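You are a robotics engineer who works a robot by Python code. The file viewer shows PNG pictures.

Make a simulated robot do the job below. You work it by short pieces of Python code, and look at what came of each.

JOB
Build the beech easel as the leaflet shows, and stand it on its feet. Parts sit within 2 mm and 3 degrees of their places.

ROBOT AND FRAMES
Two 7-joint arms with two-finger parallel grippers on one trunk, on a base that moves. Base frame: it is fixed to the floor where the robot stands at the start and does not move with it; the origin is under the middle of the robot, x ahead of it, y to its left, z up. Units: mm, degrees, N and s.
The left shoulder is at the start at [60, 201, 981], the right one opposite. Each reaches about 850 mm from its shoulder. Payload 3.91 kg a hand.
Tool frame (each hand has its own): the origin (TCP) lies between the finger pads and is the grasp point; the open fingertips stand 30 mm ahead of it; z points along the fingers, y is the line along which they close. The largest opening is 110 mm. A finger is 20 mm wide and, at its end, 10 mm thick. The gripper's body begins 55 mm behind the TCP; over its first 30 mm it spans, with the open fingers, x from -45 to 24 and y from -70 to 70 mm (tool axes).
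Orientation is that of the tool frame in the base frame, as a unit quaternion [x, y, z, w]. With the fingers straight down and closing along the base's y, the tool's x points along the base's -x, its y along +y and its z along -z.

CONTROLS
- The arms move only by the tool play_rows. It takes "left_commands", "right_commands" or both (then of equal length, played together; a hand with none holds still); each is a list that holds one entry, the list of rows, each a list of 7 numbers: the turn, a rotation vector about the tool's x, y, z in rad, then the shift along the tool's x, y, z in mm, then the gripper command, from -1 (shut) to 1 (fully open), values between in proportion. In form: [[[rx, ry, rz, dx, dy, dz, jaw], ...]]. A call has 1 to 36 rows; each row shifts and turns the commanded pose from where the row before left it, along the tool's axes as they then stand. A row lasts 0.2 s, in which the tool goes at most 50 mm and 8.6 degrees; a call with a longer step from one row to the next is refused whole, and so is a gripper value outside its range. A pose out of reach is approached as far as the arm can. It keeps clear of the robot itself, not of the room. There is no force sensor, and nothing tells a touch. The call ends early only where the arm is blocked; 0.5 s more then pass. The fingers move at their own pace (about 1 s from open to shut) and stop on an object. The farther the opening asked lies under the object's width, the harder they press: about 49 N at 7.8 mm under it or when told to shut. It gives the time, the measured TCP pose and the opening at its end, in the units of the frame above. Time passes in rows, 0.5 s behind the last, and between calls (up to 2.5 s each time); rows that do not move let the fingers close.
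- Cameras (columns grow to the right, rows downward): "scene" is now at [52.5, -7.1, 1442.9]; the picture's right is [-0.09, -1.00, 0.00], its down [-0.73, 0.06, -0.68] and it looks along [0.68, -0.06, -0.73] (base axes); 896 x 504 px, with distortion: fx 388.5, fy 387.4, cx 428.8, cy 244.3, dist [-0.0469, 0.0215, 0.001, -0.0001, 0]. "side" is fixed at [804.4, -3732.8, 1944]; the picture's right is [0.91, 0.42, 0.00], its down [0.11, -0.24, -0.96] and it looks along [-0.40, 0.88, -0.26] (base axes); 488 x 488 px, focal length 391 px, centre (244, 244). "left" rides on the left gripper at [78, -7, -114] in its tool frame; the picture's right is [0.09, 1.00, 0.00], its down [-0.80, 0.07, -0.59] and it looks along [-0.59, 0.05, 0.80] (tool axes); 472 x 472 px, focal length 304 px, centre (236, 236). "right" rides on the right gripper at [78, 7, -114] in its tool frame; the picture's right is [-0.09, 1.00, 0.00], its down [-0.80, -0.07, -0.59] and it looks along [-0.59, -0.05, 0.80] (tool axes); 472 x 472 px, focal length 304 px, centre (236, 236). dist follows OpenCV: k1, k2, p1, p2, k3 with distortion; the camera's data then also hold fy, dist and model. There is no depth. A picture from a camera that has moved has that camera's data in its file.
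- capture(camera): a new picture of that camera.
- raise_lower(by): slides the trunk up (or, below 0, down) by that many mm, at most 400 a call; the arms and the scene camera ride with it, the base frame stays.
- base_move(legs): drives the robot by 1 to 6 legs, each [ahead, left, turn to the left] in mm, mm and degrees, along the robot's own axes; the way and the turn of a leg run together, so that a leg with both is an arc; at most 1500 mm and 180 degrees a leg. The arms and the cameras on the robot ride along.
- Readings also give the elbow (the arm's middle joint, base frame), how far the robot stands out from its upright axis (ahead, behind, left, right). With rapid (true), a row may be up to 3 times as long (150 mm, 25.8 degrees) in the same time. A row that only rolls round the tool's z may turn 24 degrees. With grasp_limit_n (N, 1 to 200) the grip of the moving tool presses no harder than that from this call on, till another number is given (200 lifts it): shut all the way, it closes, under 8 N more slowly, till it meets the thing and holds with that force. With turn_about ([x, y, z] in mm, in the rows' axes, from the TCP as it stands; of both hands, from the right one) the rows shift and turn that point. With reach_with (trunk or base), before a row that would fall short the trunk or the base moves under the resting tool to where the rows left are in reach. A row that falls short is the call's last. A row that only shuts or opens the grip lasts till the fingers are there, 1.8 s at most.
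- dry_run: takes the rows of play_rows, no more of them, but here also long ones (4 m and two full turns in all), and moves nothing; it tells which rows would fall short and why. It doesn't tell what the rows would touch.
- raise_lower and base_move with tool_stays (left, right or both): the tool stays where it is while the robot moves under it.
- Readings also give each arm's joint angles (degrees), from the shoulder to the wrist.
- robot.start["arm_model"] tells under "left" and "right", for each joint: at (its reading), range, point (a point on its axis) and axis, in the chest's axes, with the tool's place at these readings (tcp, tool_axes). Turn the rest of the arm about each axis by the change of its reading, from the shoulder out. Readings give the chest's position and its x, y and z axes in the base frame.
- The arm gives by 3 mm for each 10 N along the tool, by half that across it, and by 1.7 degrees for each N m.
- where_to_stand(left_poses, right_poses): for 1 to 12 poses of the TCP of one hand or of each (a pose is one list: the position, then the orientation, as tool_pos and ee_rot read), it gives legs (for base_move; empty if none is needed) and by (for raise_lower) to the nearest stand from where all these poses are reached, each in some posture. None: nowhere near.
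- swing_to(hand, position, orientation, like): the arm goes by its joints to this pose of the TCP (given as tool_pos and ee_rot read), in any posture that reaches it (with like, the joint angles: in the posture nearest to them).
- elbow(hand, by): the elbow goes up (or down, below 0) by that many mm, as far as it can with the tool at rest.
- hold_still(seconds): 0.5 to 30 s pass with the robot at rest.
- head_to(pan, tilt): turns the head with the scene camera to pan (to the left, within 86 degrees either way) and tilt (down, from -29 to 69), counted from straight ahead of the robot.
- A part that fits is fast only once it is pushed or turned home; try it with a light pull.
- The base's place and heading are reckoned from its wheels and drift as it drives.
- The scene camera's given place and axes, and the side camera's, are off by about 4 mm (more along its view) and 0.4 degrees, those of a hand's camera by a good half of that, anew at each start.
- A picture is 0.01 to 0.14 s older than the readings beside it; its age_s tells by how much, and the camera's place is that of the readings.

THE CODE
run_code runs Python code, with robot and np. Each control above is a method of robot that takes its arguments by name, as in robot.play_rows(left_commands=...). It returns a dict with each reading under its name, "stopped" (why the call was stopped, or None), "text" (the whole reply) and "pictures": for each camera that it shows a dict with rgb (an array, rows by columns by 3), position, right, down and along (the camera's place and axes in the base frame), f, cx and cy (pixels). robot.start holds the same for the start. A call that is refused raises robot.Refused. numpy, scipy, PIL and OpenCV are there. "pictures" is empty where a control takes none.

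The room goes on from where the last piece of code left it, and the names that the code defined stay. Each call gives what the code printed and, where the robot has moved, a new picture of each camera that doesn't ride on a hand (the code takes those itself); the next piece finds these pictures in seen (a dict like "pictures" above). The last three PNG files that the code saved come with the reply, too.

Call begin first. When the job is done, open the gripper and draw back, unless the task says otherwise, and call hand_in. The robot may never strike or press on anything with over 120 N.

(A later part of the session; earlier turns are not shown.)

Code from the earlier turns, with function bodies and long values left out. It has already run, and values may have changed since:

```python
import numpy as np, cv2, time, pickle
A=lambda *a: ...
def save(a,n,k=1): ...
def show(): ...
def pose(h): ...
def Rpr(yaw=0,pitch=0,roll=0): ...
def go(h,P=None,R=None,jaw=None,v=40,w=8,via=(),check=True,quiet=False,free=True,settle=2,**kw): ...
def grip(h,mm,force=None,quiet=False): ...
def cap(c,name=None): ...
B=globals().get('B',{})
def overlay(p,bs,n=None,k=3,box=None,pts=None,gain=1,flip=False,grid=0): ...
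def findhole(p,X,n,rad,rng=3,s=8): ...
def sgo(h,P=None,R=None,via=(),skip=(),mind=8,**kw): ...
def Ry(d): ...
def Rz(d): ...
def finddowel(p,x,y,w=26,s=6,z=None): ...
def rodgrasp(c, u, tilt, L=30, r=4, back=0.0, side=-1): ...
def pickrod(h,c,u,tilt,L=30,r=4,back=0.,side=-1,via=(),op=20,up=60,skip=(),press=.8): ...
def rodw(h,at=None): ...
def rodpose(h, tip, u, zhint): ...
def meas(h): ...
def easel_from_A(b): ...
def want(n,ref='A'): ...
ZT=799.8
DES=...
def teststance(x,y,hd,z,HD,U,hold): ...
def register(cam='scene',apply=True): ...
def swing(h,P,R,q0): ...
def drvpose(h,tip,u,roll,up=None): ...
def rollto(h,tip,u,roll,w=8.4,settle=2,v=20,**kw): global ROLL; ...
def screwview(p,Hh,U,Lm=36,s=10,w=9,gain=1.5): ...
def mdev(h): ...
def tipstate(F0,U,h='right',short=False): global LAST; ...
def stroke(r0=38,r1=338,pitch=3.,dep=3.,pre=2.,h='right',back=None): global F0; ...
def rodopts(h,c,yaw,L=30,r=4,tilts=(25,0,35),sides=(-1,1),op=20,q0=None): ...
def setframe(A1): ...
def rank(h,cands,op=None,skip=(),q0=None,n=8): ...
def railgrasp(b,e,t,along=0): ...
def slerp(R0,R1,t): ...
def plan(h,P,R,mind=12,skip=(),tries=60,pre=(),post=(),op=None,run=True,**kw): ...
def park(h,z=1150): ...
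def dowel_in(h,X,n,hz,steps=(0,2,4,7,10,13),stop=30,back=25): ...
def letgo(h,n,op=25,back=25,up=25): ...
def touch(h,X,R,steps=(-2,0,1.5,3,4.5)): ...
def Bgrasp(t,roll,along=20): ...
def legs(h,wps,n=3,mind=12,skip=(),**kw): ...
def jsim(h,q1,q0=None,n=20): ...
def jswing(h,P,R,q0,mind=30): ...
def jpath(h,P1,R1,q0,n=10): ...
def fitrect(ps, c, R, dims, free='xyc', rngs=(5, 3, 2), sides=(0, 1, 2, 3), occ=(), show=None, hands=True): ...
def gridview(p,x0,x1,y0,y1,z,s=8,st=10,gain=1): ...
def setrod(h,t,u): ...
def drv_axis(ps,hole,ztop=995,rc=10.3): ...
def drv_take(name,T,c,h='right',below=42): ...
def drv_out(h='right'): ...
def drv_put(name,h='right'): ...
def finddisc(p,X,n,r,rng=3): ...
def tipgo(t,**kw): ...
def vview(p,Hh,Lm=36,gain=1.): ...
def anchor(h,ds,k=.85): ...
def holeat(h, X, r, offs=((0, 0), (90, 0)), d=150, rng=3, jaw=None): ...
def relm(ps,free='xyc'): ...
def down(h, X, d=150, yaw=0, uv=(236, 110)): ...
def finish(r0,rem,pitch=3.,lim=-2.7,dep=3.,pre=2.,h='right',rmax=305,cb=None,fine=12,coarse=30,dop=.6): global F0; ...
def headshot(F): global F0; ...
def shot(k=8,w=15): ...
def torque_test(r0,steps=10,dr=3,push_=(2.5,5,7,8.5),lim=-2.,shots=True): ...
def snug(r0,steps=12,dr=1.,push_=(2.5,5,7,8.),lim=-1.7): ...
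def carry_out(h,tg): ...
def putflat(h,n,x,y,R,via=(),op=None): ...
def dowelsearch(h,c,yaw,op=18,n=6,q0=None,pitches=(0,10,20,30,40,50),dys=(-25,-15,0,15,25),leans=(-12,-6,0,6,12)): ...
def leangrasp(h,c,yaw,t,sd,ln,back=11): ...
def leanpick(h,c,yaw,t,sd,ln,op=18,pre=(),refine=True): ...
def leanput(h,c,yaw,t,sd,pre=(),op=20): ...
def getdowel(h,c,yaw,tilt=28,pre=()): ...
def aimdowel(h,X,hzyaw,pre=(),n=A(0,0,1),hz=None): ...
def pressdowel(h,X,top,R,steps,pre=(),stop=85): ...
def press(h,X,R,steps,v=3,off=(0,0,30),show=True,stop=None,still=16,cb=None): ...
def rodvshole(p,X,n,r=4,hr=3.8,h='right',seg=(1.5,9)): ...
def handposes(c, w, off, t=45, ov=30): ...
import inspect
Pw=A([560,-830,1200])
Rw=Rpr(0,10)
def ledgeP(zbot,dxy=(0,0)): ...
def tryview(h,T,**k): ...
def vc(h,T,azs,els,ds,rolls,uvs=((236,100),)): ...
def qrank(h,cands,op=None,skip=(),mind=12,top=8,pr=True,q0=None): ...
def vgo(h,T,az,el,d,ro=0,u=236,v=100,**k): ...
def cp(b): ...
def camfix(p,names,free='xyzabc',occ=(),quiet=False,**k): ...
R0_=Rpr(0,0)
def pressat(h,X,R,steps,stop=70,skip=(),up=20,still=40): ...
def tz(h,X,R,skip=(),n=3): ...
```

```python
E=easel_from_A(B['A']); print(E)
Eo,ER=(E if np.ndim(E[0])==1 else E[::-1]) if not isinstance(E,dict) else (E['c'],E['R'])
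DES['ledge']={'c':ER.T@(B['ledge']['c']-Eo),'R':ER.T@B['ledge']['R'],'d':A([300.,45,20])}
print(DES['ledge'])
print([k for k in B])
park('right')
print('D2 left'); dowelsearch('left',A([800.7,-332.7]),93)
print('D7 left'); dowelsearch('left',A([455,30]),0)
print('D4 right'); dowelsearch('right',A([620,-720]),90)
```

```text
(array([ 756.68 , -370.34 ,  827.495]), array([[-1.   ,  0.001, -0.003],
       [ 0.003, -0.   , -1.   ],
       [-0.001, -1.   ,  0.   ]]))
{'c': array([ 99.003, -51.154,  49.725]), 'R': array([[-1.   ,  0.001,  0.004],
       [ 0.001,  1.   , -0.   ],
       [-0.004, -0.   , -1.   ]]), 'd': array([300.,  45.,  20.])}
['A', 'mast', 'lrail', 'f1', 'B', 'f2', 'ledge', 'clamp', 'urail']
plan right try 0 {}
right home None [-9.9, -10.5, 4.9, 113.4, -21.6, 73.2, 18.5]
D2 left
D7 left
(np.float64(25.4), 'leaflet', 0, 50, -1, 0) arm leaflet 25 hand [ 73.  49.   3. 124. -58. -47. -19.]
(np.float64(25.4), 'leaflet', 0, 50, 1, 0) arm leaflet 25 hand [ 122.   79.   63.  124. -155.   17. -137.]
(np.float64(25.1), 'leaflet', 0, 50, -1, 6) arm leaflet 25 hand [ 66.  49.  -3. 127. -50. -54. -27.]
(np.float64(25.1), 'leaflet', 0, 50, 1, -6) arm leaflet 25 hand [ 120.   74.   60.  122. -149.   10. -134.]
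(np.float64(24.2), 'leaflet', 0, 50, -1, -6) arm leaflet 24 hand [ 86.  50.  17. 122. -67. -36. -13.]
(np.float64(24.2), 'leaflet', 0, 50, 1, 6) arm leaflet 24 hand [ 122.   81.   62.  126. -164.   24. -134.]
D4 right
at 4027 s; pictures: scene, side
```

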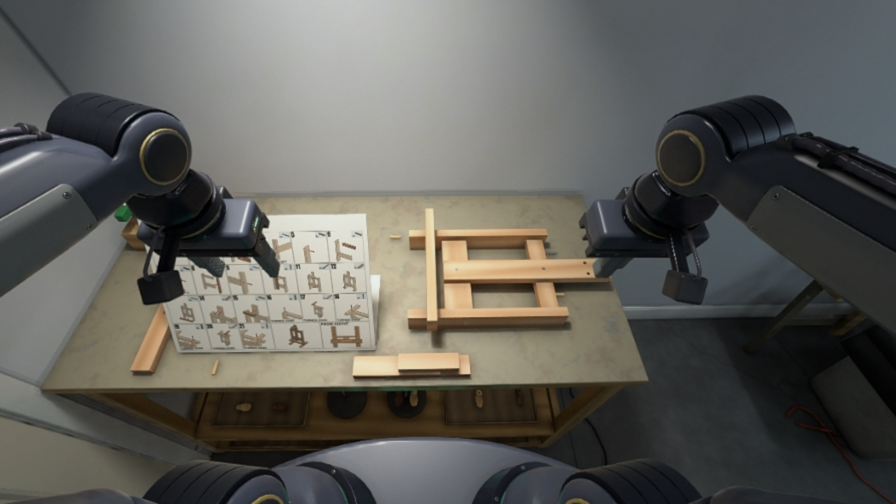

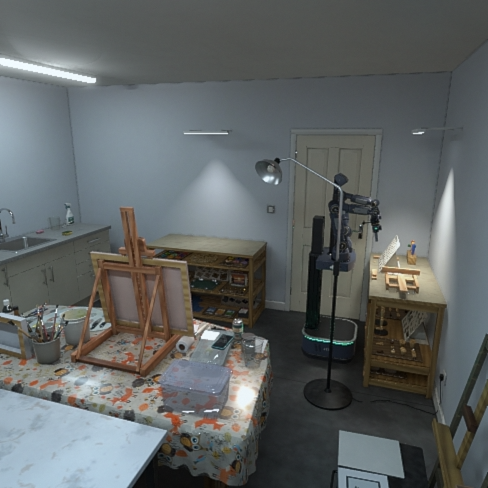

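```python
DES['ledge']={'c':A([99.65,-50.5,49.6]),'R':A([[-1.,0,0],[0,1,0],[0,0,-1]]),'d':A([300.,45,20])}
def endgrasp(c,yaw,pitch,clear=0.6):
    # closing axis along the dowel (direction yaw); hand heading yaw-90
    R=Rpr(yaw-90,pitch)
    corners=[R@A([sx*10,0,30.]) for sx in (-1,1)]
    low=min(corners,key=lambda v:v[2])
    hd=Rz(yaw-90)@A([1.,0,0])
    # put the low corner a bit behind the dowel's centre so that the disc lies in the corner wedge
    sh=2.5 if pitch>8 else 10
    P=A([c[0],c[1],ZT+clear])-hd*sh-low
    return P,R
for pt in (15,20,25,30):
    P,R=endgrasp([800.7,-332.7],93,pt)
    print(pt,P,R.T@(A([800.7,-332.7,ZT+4])-P))
    rank('right',[(pt,P,R)],op=40,skip=('table',))
    rank('left',[(pt,P,R)],op=40,skip=('table',))
```

```text
15 [ 800.096 -332.732  831.966] [ 6.705  0.    27.363]
right 15 0.0 {'ledge': (5, 'hand'), 'A': (9, 'hand'), 'leaflet': (29, 'fore')} [-21, 104, 1, 7, -27, 64, 25] [472, -467, 1097]
left 15 0.0 {'leaflet': (-19, 'fore'), 'ledge': (5, 'hand'), 'A': (9, 'hand')} [-9, 82, -2, 45, -30, 44, 31] [502, -236, 1196]
20 [ 797.341 -332.876  832.011] [ 6.488  0.    27.66 ]
right 20 0.0 {'ledge': (5, 'hand'), 'A': (6, 'hand'), 'leaflet': (25, 'fore')} [-22, 95, -1, 27, -31, 49, 33] [479, -479, 1149]
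left 20 0.0 {'leaflet': (-26, 'fore'), 'ledge': (5, 'hand'), 'A': (6, 'hand')} [-10, 79, -3, 53, -36, 36, 38] [499, -236, 1212]
25 [ 794.593 -333.02   831.815] [ 6.297  0.    27.975]
right 25 0.0 {'A': (3, 'hand'), 'ledge': (4, 'hand'), 'leaflet': (21, 'fore')} [-23, 91, -2, 38, -37, 40, 41] [478, -481, 1171]
left 25 0.0 {'leaflet': (-30, 'fore'), 'A': (3, 'hand'), 'ledge': (4, 'hand')} [-11, 78, -5, 59, -44, 28, 47] [496, -239, 1224]
30 [ 791.872 -333.163  831.381] [ 6.135  0.    28.306]
right 30 0.0 {'A': (0, 'hand'), 'ledge': (3, 'hand'), 'leaflet': (13, 'hand')} [-24, 89, -4, 45, -45, 32, 51] [475, -479, 1186]
left 30 0.0 {'leaflet': (-30, 'fore'), 'A': (0, 'hand'), 'ledge': (3, 'hand')} [-14, 77, -10, 64, -53, 21, 60] [491, -252, 1234]
at 4027 s; pictures: none, as the robot has not moved
```

```python
grip('right',38)
P,R=endgrasp([800.7,-332.7],93,21)
plan('right',P+A([-10,0,60]),R,op=38,mind=10)
anchor('right',[mdev('right')],0.7)
p=cap('right')
r=finddowel(p,800.7,-332.7); print(r[:3] if len(r)>3 else r[:-1])
overlay(p,[B['ledge'],B['A']],'o.png',k=2)
save(r[-1],'a.png')
```

```text
right opening 38.4 dev [0.2 0.1 0.8] [-0.5  0.   0.1]
plan right try 3 {'leaflet': (27, 'fore'), 'A': (17, 'hand'), 'ledge': (13, 'hand')}
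((np.float64(798.87), np.float64(-333.03), np.float64(93.0)),)
at 4033 s; pictures: scene, side, o.png, a.png
```

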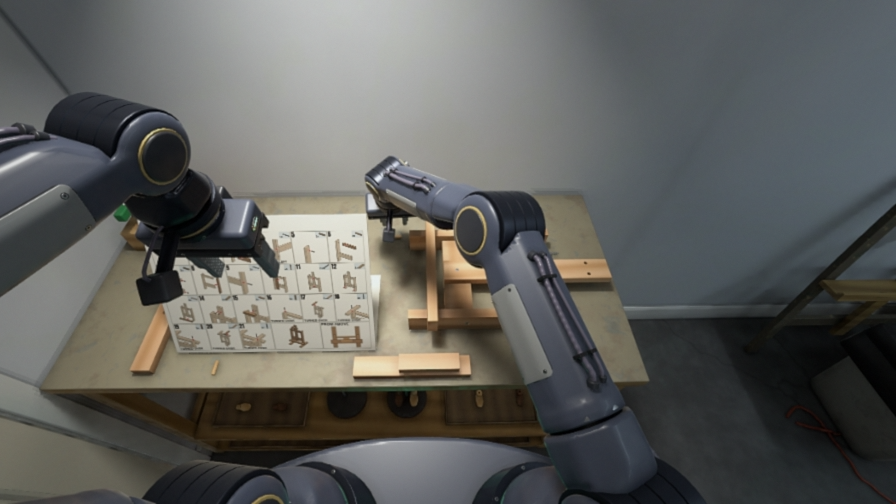

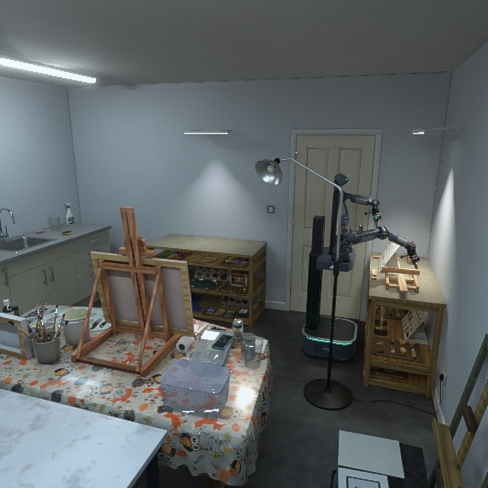

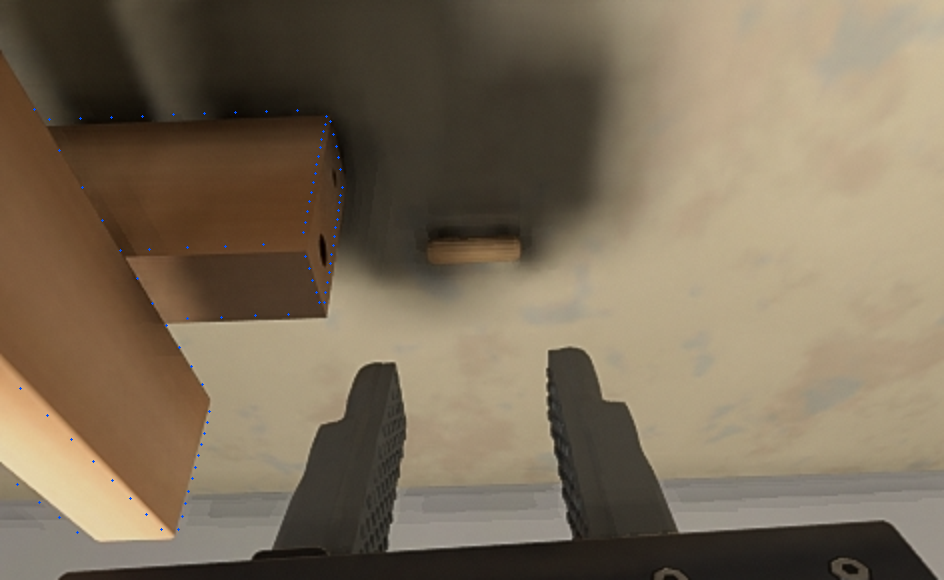

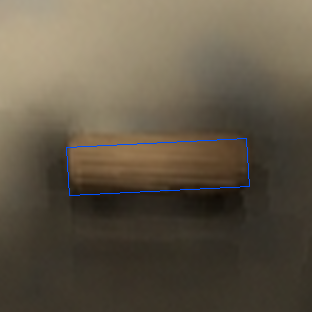

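```python
cD=[799.8,-333.0]
P,R=endgrasp(cD,90.5,21)
Py=P+A([0,1,0])
sgo('right',Py+A([-3,0,25]),R,v=20,mind=4,quiet=True)
sgo('right',Py+A([0,0,5]),R,v=10,mind=3,skip=('table',))
go('right',P+A([0,0,-0.3]),R,v=3,free=False)
grip('right',0,force=30)
go('right',P+A([0,0,8]),R,v=6,quiet=True)
go('right',P+A([-10,8,70]),R,v=20,quiet=True)
p=cap('right'); save(p['rgb'],'o.png',2); show()
```

```text
right at [ 796.3 -331.5  838.6] err [0.4 0.5 1.6] rot [-0.   0.2  0.1] open 38.4 elb [ 481. -483. 1160.] 
right at [ 797.6 -333.1  832.9] err [ 1.7 -0.1  1.2] rot [0.  0.  0.2] open 38.4 elb [ 481. -483. 1155.] 
right opening 28.8 dev [1.6 0.1 1.2] [-0.1  0.1  0.2]
left [ 442.258 -172.901 1200.1  ] z [ 0.174 -0.007 -0.985] x [-0.985  0.019 -0.174] open 61.6 q [-7.0, -11.2, 7.4, 113.7, -21.1, 73.2, 18.1]
right [ 785.589 -324.47   901.3  ] z [ 0.355  0.001 -0.935] x [-0.935 -0.012 -0.355] open 28.8 q [-24.6, 84.0, 2.1, 38.9, -36.6, 50.8, 40.9]
at 4040 s; pictures: scene, side, o.png
```

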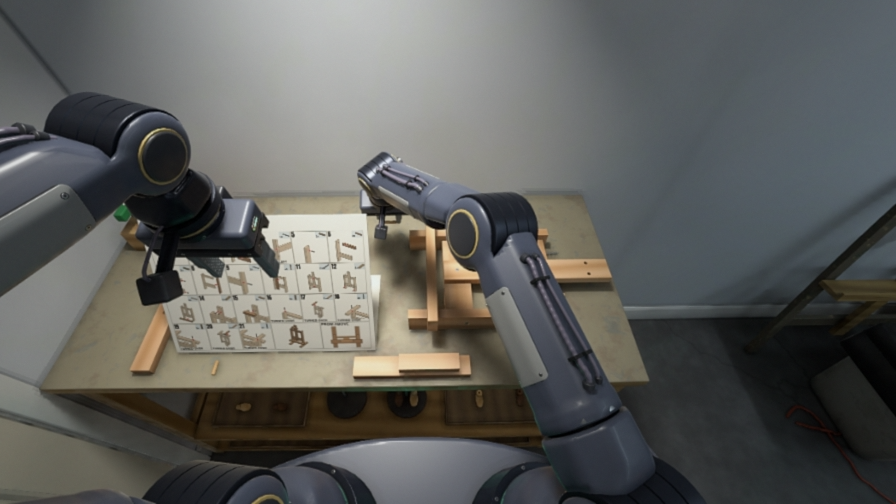

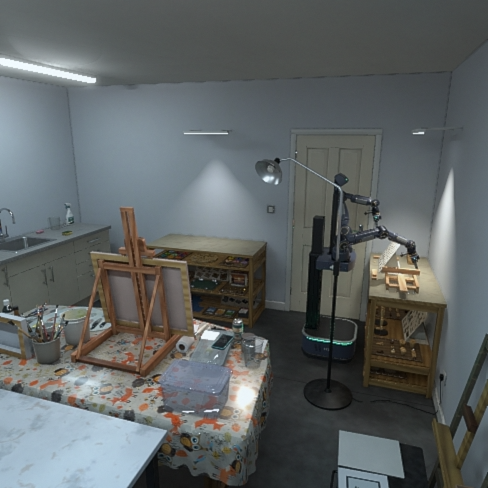

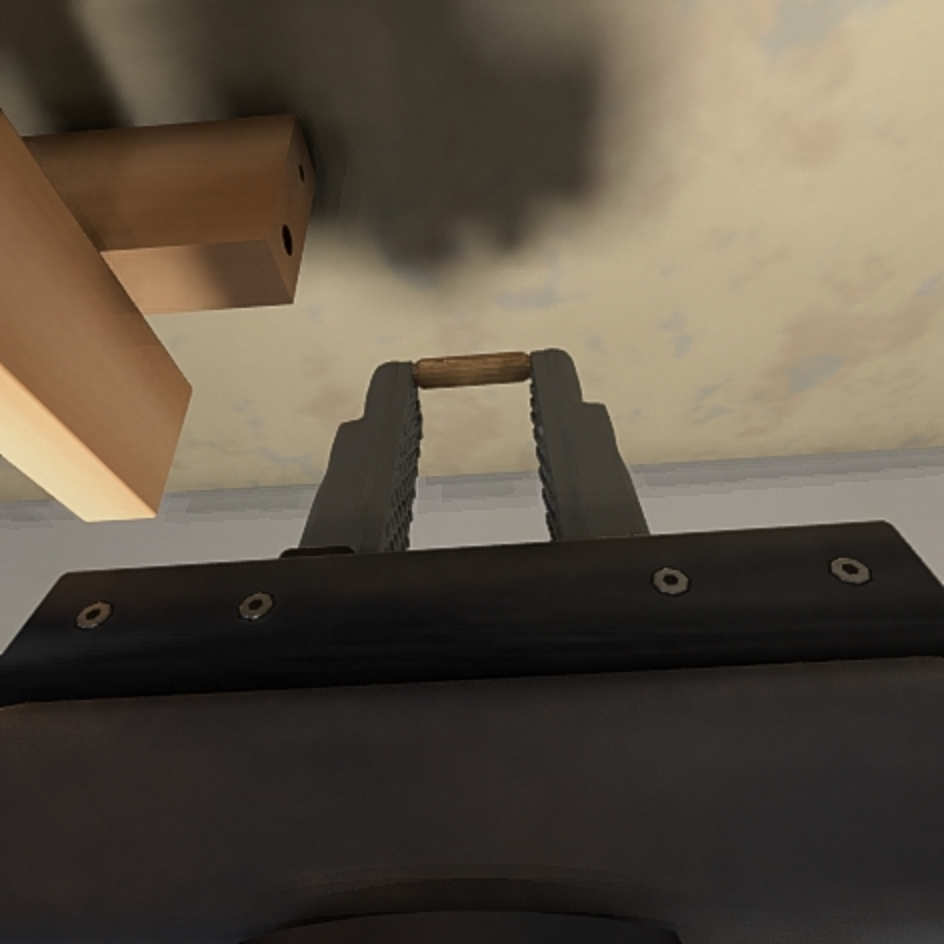

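```python
cP=[465,-640]
P,R=endgrasp(cP,180,21)
print(P,R[:,2])
go('right',A([760,-345,990]),pose('right')[1],v=30,quiet=True)
plan('right',P+A([0,0,60]),R,op=29,mind=15)
anchor('right',[mdev('right')],0.7)
sgo('right',P+A([0,0,5]),R,v=20,mind=3,skip=('table',))
go('right',P+A([0,0,0.3]),R,v=3,free=False)
grip('right',38,force=200)
go('right',P+A([0,0,50]),R,v=15,quiet=True)
p=cap('right'); r=finddowel(p,*cP); print(r[0]); save(p['rgb'],'o.png',2); save(r[-1],'a.png')
```

```text
[ 465.    -643.915  831.991] [ 0.     0.358 -0.934]
plan right try 0 {'leaflet': (28, 'hand'), 'B': (23, 'hand'), 'ledge': (22, 'hand')}
right at [ 465.7 -644.1  835.5] err [ 0.7 -0.2 -1.5] rot [ 0.   0.1 -0. ] open 28.8 elb [ 326. -866. 1265.] 
right at [ 465.5 -643.8  832.1] err [ 0.5  0.1 -0.2] rot [0.  0.1 0. ] open 28.8 elb [ 324. -869. 1261.] 
right opening 38.1 dev [ 0.5 -0.2  0.1] [ 0.   0.2 -0. ]
(np.float64(465.0), np.float64(-640.5), np.float64(3.0))
at 4050 s; pictures: scene, side, o.png, a.png
```

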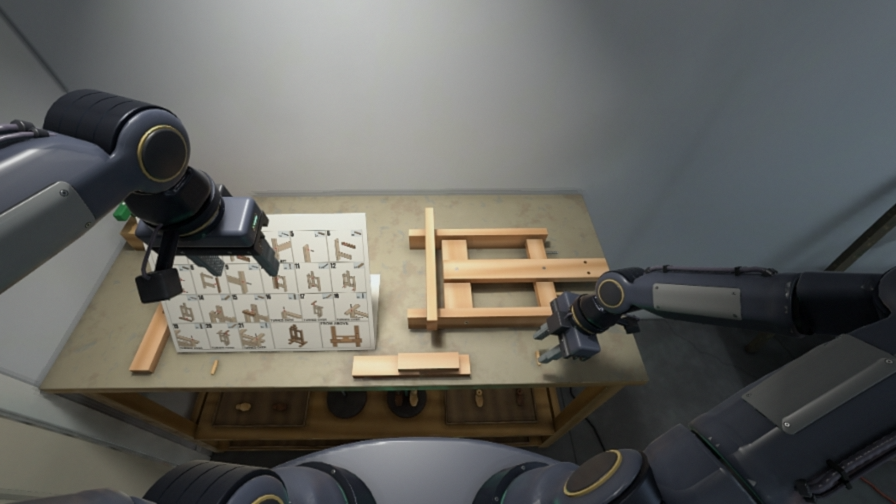

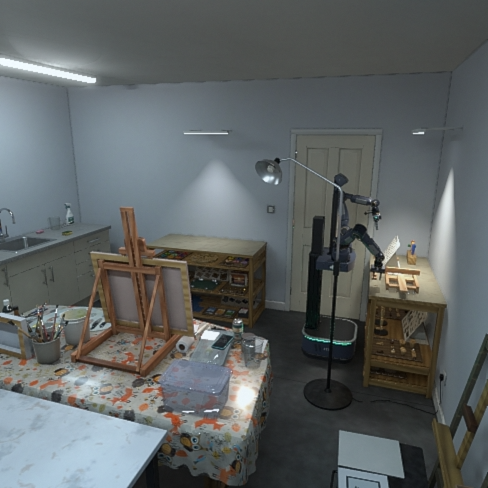

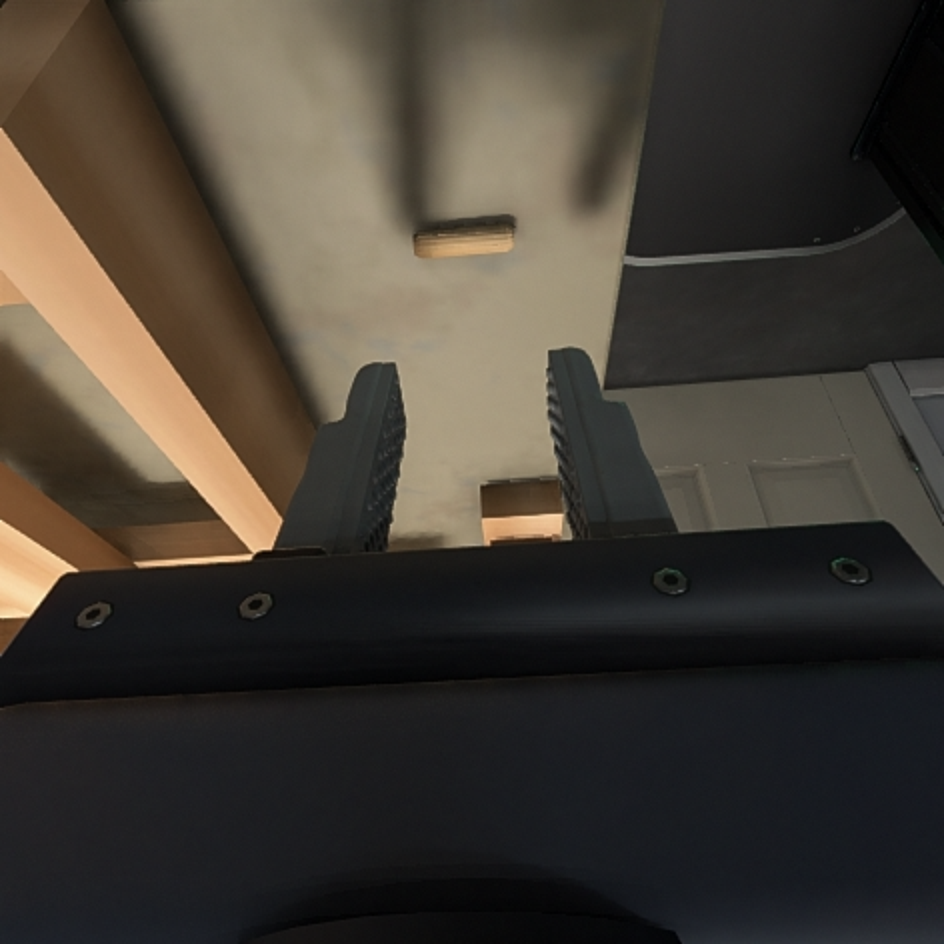

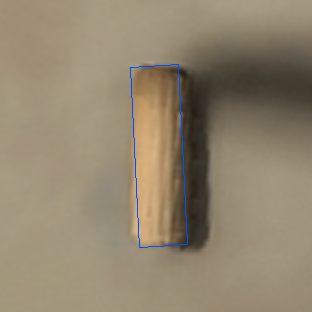

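```python
go('right',pose('right')[0]+A([0,0,100]),pose('right')[1],v=30,quiet=True)
grip('right',50)
mb=B['mast']; print(mb)
Hm=[A([656-16,-776,856.1]),A([656+16,-776,856.1])]
ph=[]
for yaw in (0,70):
    p=down('right',A([656,-776,856.1]),150,yaw)
    ph.append(p)
    for X in Hm:
        r=findhole(p,X,A([0,0,1.]),3.8,rng=5); print(yaw,r[0],r[1],r[2])
    overlay(p,[B['mast']],'o%d.png'%yaw,k=2,pts=Hm)
```

```text
right opening 49.9 dev [ 1.   0.6 -0. ] [-0.1  0.1  0. ]
{'c': array([ 656.201, -640.236,  846.651]), 'R': array([[-0.003,  1.   , -0.001],
       [-1.   , -0.003,  0.   ],
       [ 0.   ,  0.001,  1.   ]]), 'd': array([380.6,  52. ,  18. ])}
Traceback (most recent call last):
  File "code352", line 10, in <module>
    r=findhole(p,X,A([0,0,1.]),3.8,rng=5); print(yaw,r[0],r[1],r[2])
TypeError: tuple indices must be integers or slices, not str
at 4053 s; pictures: scene, side
```

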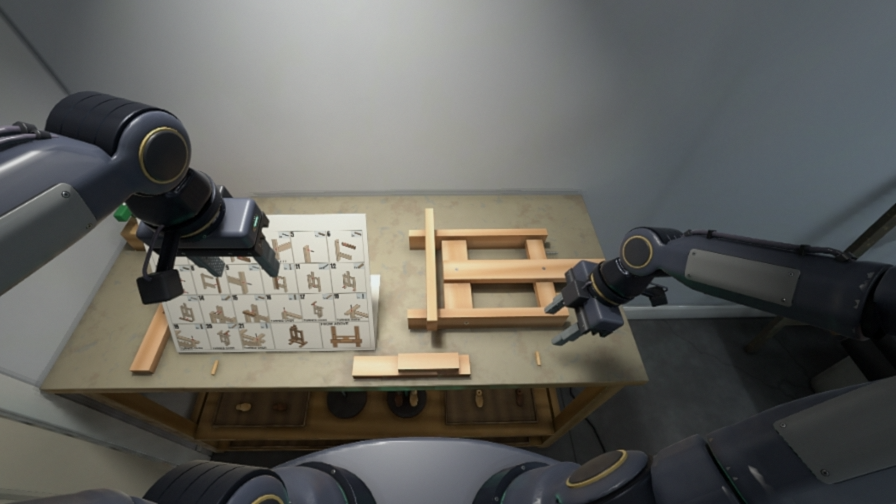

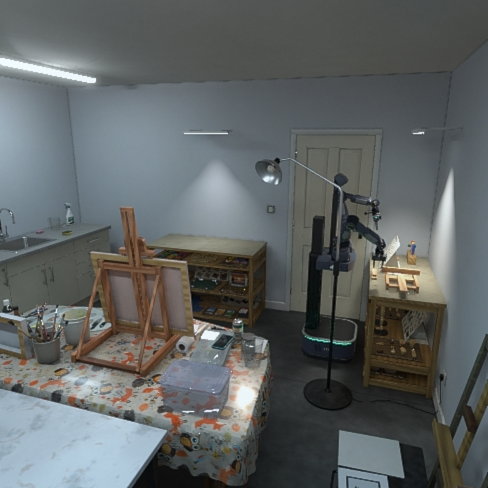

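```python
ph=[]
for yaw in (75,0):
    P,R=down('right',A([656,-776,856.1]),175,yaw)
    plan('right',P,R,op=50)
    p=cap('right'); ph.append(p)
    for X in Hm:
        r=findhole(p,X,A([0,0,1.]),3.8,rng=5); print(yaw,r[0],r[1],r[2])
    overlay(p,[B['mast']],'o%d.png'%yaw,k=2,pts=Hm)
```

```text
plan right try 0 {'mast': (15, 'hand')}
75 [ 640.75  -778.625  856.1  ] 3.6 0.5251828935806832
75 [ 670.5   -778.875  856.1  ] 3.6 0.49229757106000793
plan right try 0 {'mast': (15, 'hand')}
0 [ 642.625 -780.     856.1  ] 3.6 0.506520281017647
0 [ 672.125 -780.125  856.1  ] 3.6 0.4778116199805032
at 4058 s; pictures: scene, side, o75.png, o0.png
```

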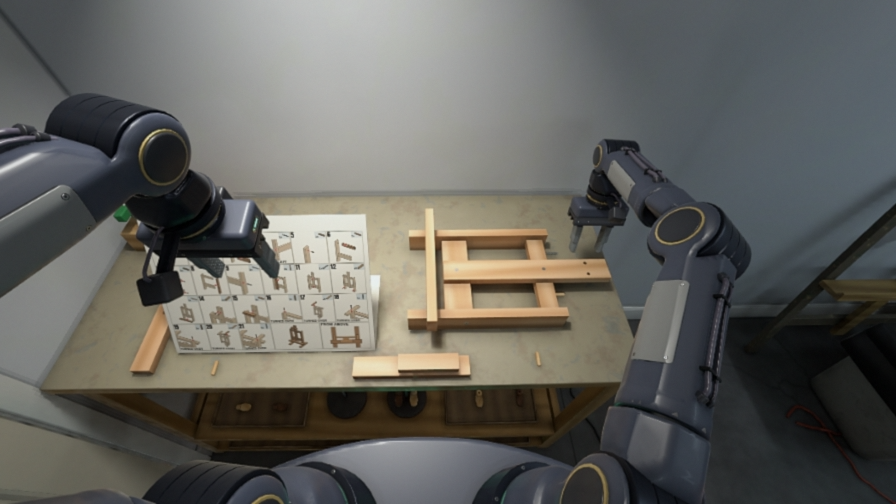

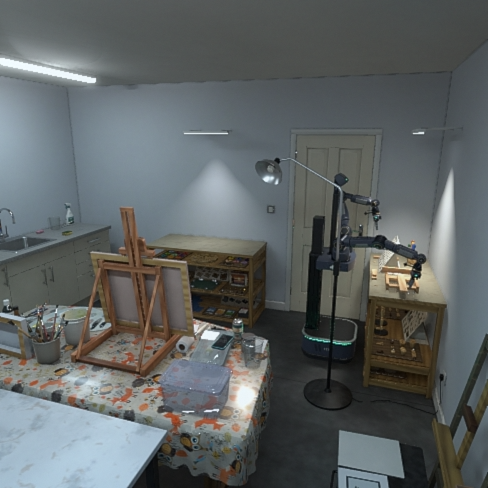

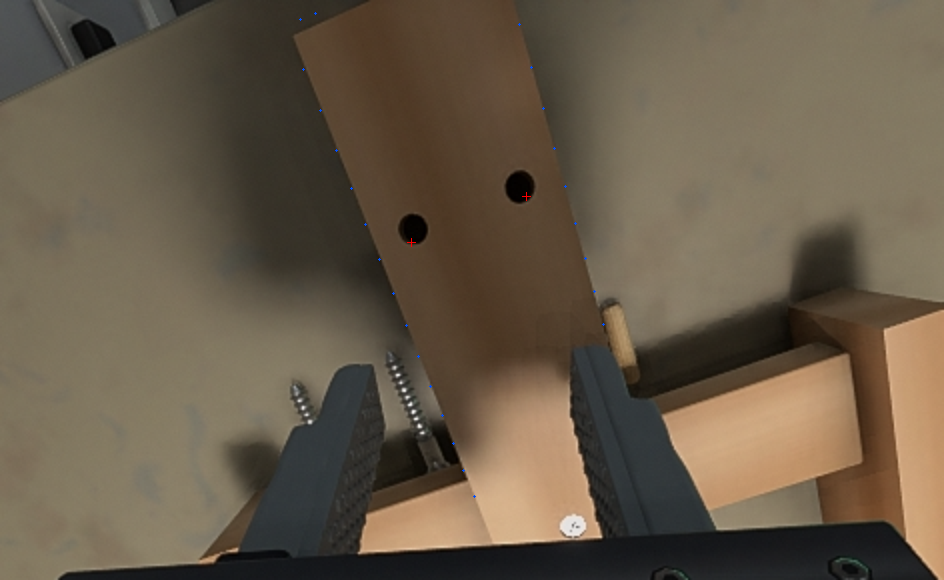

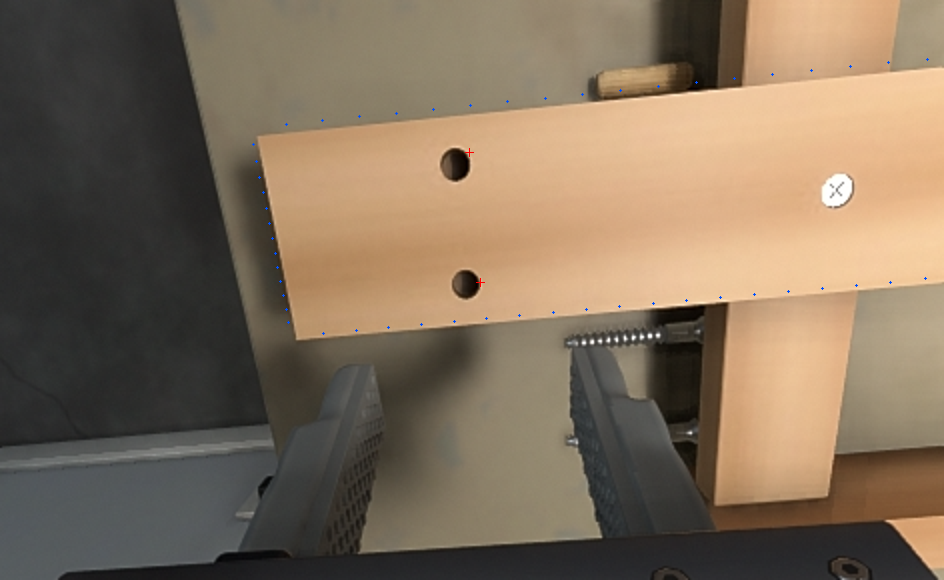

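```python
Hm=[A([641.5,-779.4,856.1]),A([671.4,-779.5,856.1])]
go('right',pose('right')[0]+A([-30,0,120]),pose('right')[1],quiet=True)
plan('right',Pw,Rw)
grip('left',18)
r=leangrasp('left',A([455,30]),0,50,-1,0); print(r)
P,R=r[0],r[1]
rank('left',[('g',P,R),('up',P-R[:,2]*45,R)],op=18,skip=('table',))
```

```text
plan right try 0 {}
left opening 17.7 dev [ 0.6 -0.9  0.4] [0.  0.1 0. ]
(array([434.447,  30.   , 826.744]), array([[-0.643,  0.   ,  0.766],
       [ 0.   ,  1.   ,  0.   ],
       [-0.766,  0.   , -0.643]]), array([455. ,  30. , 803.8]), array([1., 0., 0.]))
left g 0.0 {'leaflet': (25, 'hand'), 'f2': (87, 'hand'), 'rib1': (92, 'hand')} [72, 49, 2, 124, -58, -48, -19] [258, 105, 1261]
left up 0.0 {'leaflet': (70, 'hand'), 'f2': (108, 'hand'), 'rib1': (109, 'hand')} [82, 43, 6, 129, -65, -46, -18] [212, 101, 1290]
at 4063 s; pictures: scene, side
```

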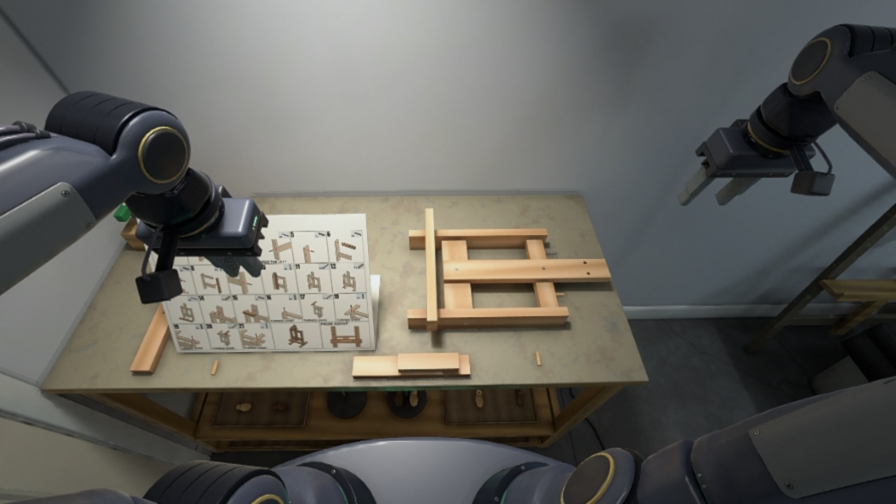

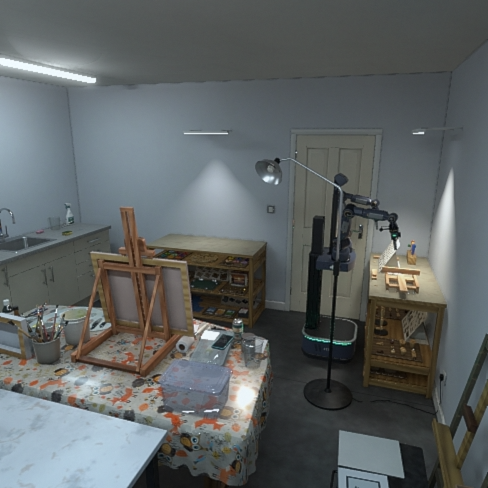

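```python
leanpick('left',A([455,30]),0,50,-1,0)
p=cap('left'); save(p['rgb'],'o.png',2); show()
```

```text
plan left try 0 {'table': (29, 'hand')}
[0.6, -10.0, -30.9, 143.5, -26.0, 10.0, -13.2] [ 118.  -82. 1443.] {}
[-60.6, -58.5, -129.4, 129.8, -38.5, -15.7, -62.7] [  36.  104. 1211.] {'table': (28, 'hand')}
dowel 462.17 28.67 0.0
Traceback (most recent call last):
  File "code355", line 1, in <module>
    leanpick('left',A([455,30]),0,50,-1,0)
    ~~~~~~~~^^^^^^^^^^^^^^^^^^^^^^^^^^^^^^
  File "code287", line 8, in leanpick
    (x,y,th),a=finddowel(p,c[0],c[1],w=22); print('dowel',x,y,th); save(a,'a.png',2); assert np.hypot(x-c[0],y-c[1])<4; P,R,c3,u=leangrasp(h,(x,y),yaw,t,sd,ln)
                                                                                             ^^^^^^^^^^^^^^^^^^^^^^^^^
AssertionError
at 4067 s; pictures: scene, side, a.png
```

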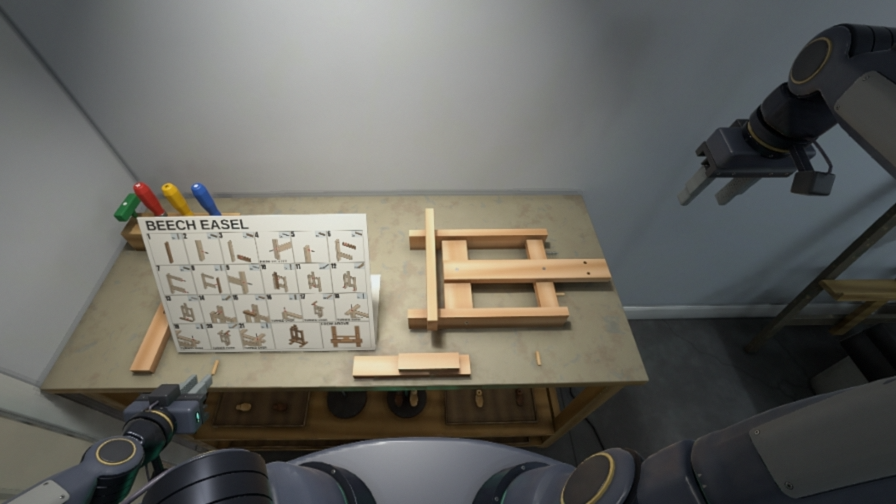

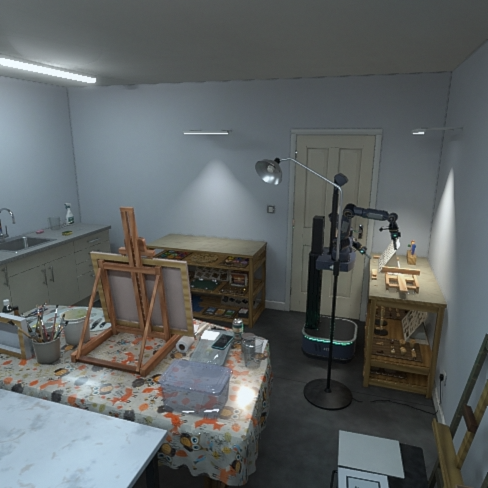

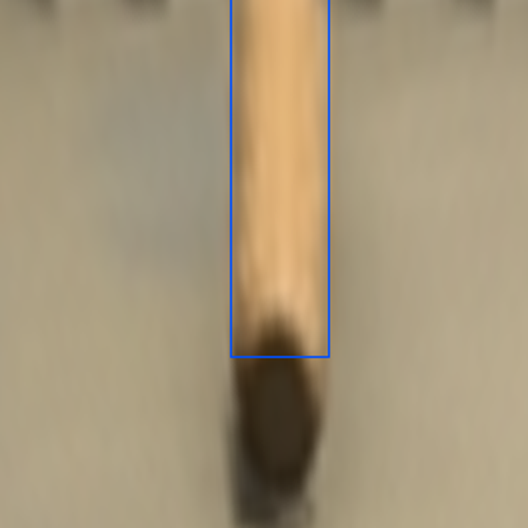

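```python
P,R,c3,u=leangrasp('left',A([457,28.7]),0,50,-1,0)
sgo('left',P+A([0,0,6])-u*0,R,v=15,mind=4,skip=('table',))
p=cap('left'); save(p['rgb'],'o.png',2)
go('left',P+A([0,0,-0.3]),R,v=3,free=False)
grip('left',0)
go('left',P+A([0,0,8]),R,v=8,quiet=True)
go('left',P+A([-40,0,50]),R,v=20,quiet=True)
p=cap('left'); save(p['rgb'],'o2.png',2); show()
```

```text
left at [437.9  29.6 833.2] err [1.5 0.9 0.5] rot [-0.2 -0.1  0.1] open 17.7 elb [  89.  124. 1192.] 
left at [436.7  29.1 826.7] err [0.3 0.4 0.3] rot [-0.3 -0.1  0.1] open 17.7 elb [  91.  127. 1186.] 
left opening 6.2 dev [0.  0.6 0.7] [-0.2 -0.1  0.1]
left [396.274  29.968 877.1  ] z [ 0.767 -0.002 -0.641] x [-0.641 -0.005 -0.767] open 6.2 q [-57.6, -54.8, -125.6, 132.1, -40.7, -13.6, -57.6]
right [ 558.566 -829.326 1199.5  ] z [ 0.172  0.003 -0.985] x [-0.985 -0.002 -0.172] open 49.9 q [41.5, 13.5, 30.5, 78.0, -24.1, 76.5, -12.9]
at 4074 s; pictures: scene, side, o.png, o2.png
```

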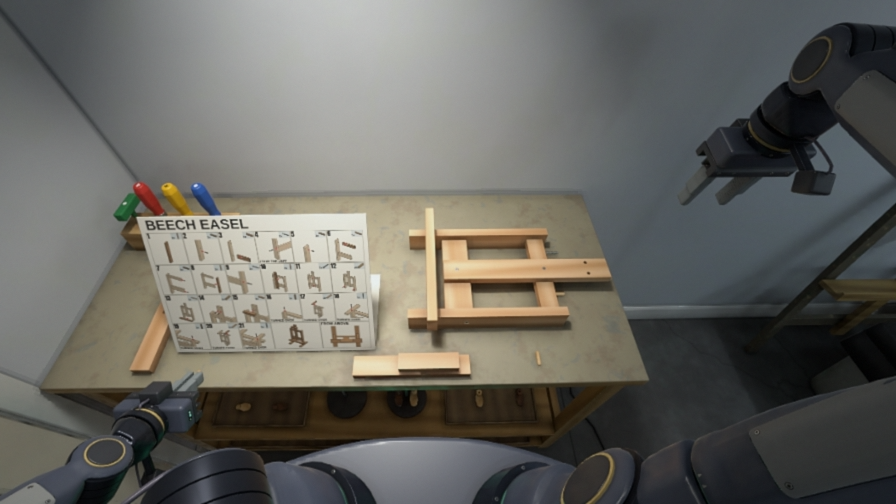

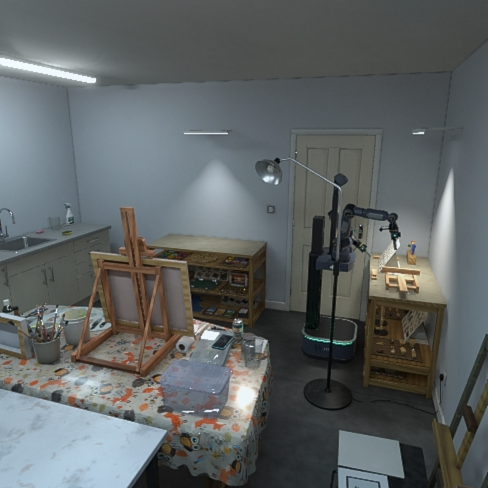

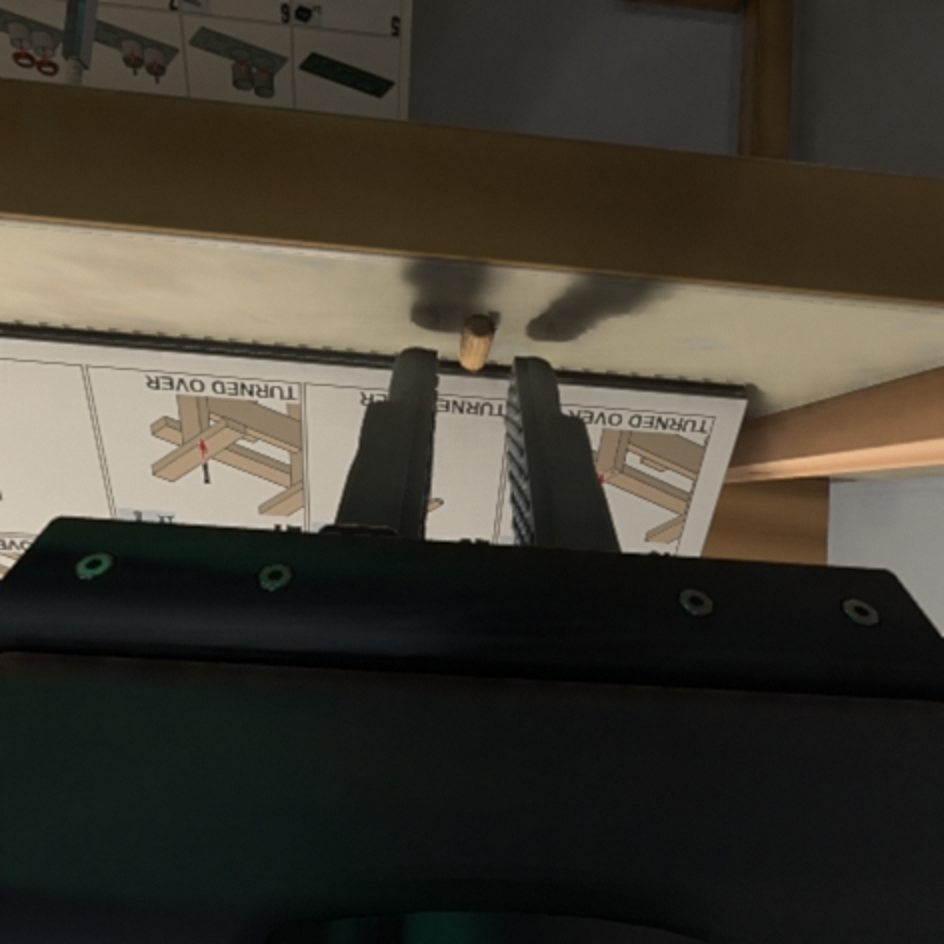

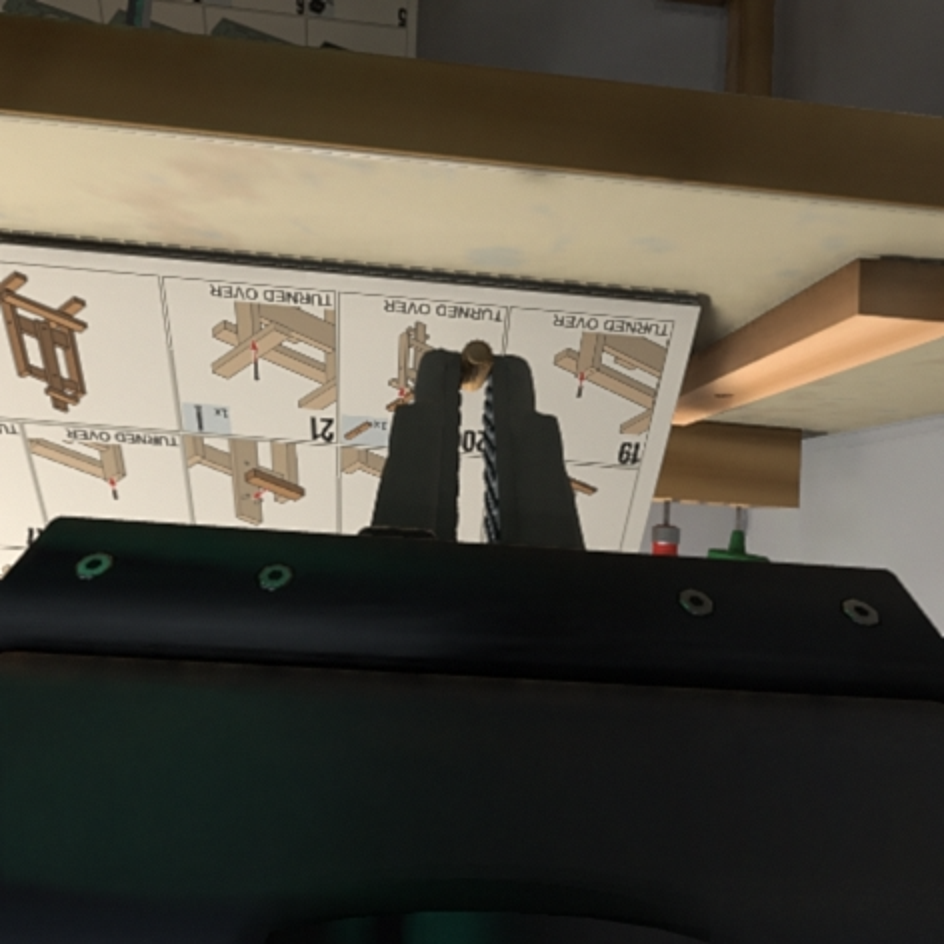

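```python
go('left',pose('left')[0]+A([-10,0,120]),pose('left')[1],v=30)
park('left'); show()
c=[]
for (x,y) in ((470,-585),(470,-700)):
    for yaw in (0,-20,-40):
        r=leangrasp('left',A([x,y]),yaw,50,-1,0); c.append(((x,y,yaw),r[0],r[1]))
rank('left',c,op=20,skip=('table',))
```

```text
left at [386.5  30.8 995.6] err [ 0.2  0.9 -1.5] rot [0. 0. 0.] open 6.2 elb [ -22.    9. 1312.] 
plan left try 0 {}
left home None [-6.7, -11.0, 7.3, 113.6, -21.1, 73.2, 18.0]
left [ 441.513 -173.686 1199.5  ] z [ 0.17  -0.006 -0.985] x [-0.985  0.016 -0.17 ] open 6.2 q [-6.7, -11.0, 7.3, 113.6, -21.1, 73.2, 18.0]
right [ 560.37  -830.043 1198.7  ] z [ 0.173  0.005 -0.985] x [-0.985 -0.002 -0.173] open 49.9 q [41.6, 13.6, 30.5, 78.2, -24.1, 76.3, -12.9]
left (470, -585, 0) 0.0 {'oarm': (44, 'fore'), 'f1': (50, 'hand'), 'B': (58, 'hand')} [-65, 87, 2, 95, -98, 55, 157] [307, -483, 1253]
left (470, -585, -20) 0.0 {'oarm': (-27, 'fore'), 'clamp': (27, 'hand'), 'f1': (28, 'hand')} [-95, 95, -32, 106, 43, -21, 28] [136, -521, 1222]
left (470, -585, -40) 0.0 {'clamp': (13, 'hand'), 'f1': (26, 'hand'), 'B': (47, 'hand')} [-56, 83, -6, 112, 21, -51, -8] [356, -446, 1269]
left (470, -700, 0) 0.0 {'oarm': (-2, 'fore'), 'B': (58, 'hand'), 'urail': (78, 'hand')} [-74, 96, -3, 66, -74, 53, 132] [257, -516, 1208]
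left (470, -700, -20) 0.0 {'oarm': (-64, 'fore'), 'B': (51, 'hand'), 'urail': (71, 'hand')} [-97, 100, -36, 82, -62, 12, 135] [126, -527, 1190]
left (470, -700, -40) 0.0 {'oarm': (6, 'fore'), 'B': (47, 'hand'), 'urail': (67, 'hand')} [-80, 91, -22, 91, 32, -25, 7] [223, -513, 1241]
at 4080 s; pictures: scene, side
```

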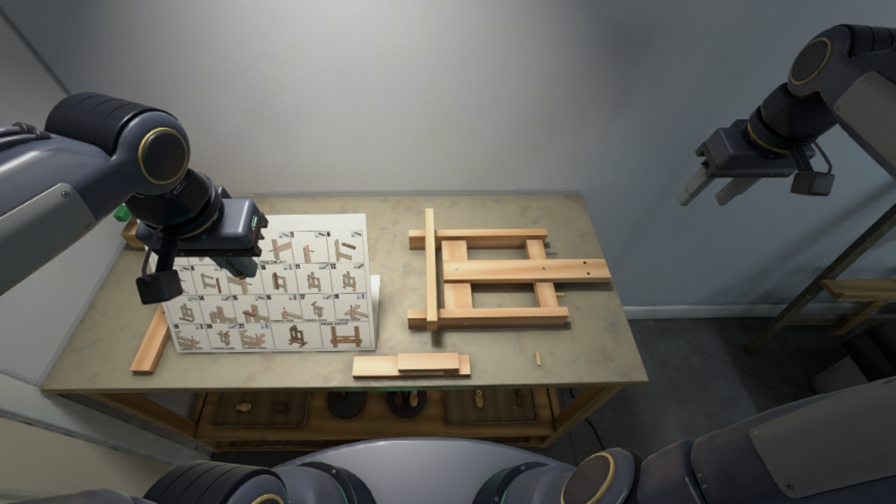

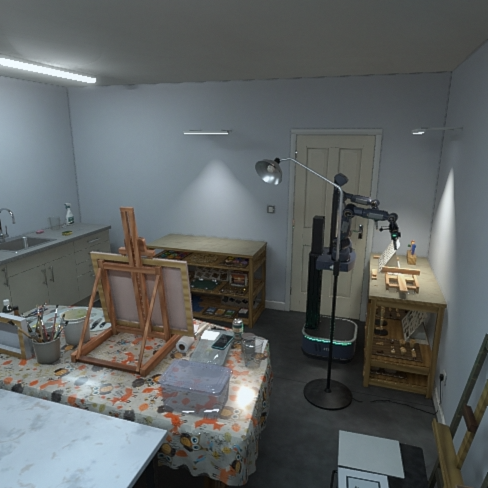

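```python
c=[]
for (x,y) in ((470,-600),(470,-700),(480,-720)):
    for yaw in (-55,-70,-90):
        r=leangrasp('left',A([x,y]),yaw,50,-1,0); c.append(((x,y,yaw),r[0],r[1]))
rank('left',c,op=20,skip=('table',))
```

```text
left (470, -600, -55) 0.0 {'clamp': (20, 'hand'), 'f1': (28, 'hand'), 'B': (44, 'hand')} [-46, 81, -4, 111, 1, -47, -14] [401, -408, 1265]
left (470, -600, -70) 0.0 {'clamp': (4, 'hand'), 'f1': (5, 'hand'), 'B': (24, 'hand')} [-35, 79, -2, 109, -22, -40, -16] [441, -359, 1260]
left (470, -600, -90) 0.0 {'clamp': (-8, 'hand'), 'f1': (-4, 'hand'), 'B': (-3, 'hand')} [-14, 79, 13, 102, -60, -19, -13] [493, -258, 1223]
left (470, -700, -55) 0.0 {'B': (44, 'hand'), 'urail': (65, 'hand'), 'f1': (73, 'hand')} [-61, 86, -8, 94, 10, -33, -7] [332, -469, 1256]
left (470, -700, -70) 0.0 {'B': (24, 'hand'), 'f1': (32, 'hand'), 'clamp': (46, 'hand')} [-49, 84, -4, 93, -16, -30, -5] [387, -430, 1252]
left (470, -700, -90) 0.0 {'B': (-3, 'hand'), 'f1': (24, 'hand'), 'clamp': (34, 'hand')} [-31, 85, 10, 87, -64, -17, 7] [459, -354, 1221]
left (480, -720, -55) 0.0 {'B': (35, 'hand'), 'urail': (57, 'hand'), 'f1': (80, 'hand')} [-62, 87, -10, 89, 10, -29, -4] [323, -476, 1250]
left (480, -720, -70) 0.0 {'B': (14, 'hand'), 'f1': (42, 'hand'), 'urail': (47, 'hand')} [-50, 86, -4, 88, -18, -27, -2] [382, -437, 1246]
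left (480, -720, -90) 0.0 {'B': (-7, 'hand'), 'urail': (20, 'hand'), 'f1': (36, 'hand')} [-23, 89, 22, 81, -65, -6, -2] [481, -326, 1183]
at 4080 s; pictures: none, as the robot has not moved
```

```python
leanput('left',A([470,-595]),-52,50,-1)
go('left',pose('left')[0]+A([0,0,120]),pose('left')[1],v=30,quiet=True)
park('left')
```

```text
plan left try 0 {}
[-26.2, 71.9, 20.3, 118.5, -160.7, 48.6, 131.9] [ 460. -301. 1281.] {}
Traceback (most recent call last):
  File "code359", line 1, in <module>
    leanput('left',A([470,-595]),-52,50,-1)
    ~~~~~~~^^^^^^^^^^^^^^^^^^^^^^^^^^^^^^^^
  File "code288", line 5, in leanput
    sgo(h,P+[0,0,5],R,v=15,mind=3,quiet=True,skip=['table']); go(h,P+[0,0,.3],R,v=2,free=False); grip(h,12,quiet=True); grip(h,op,quiet=True); go(h,P+[0,0,70],R,v=15,quiet=True)
    ~~~^^^^^^^^^^^^^^^^^^^^^^^^^^^^^^^^^^^^^^^^^^^^^^^^^^^^^
RuntimeError: left hand would fall short: row 1 (row 1: joint 5 at its end (1 is at the shoulder); short by 10.0 mm and 0.0 degrees; another posture of the arm reaches the last pose; with reach_with the robot looks for a place from which the rows are in reach)
at 4084 s; pictures: scene, side
```

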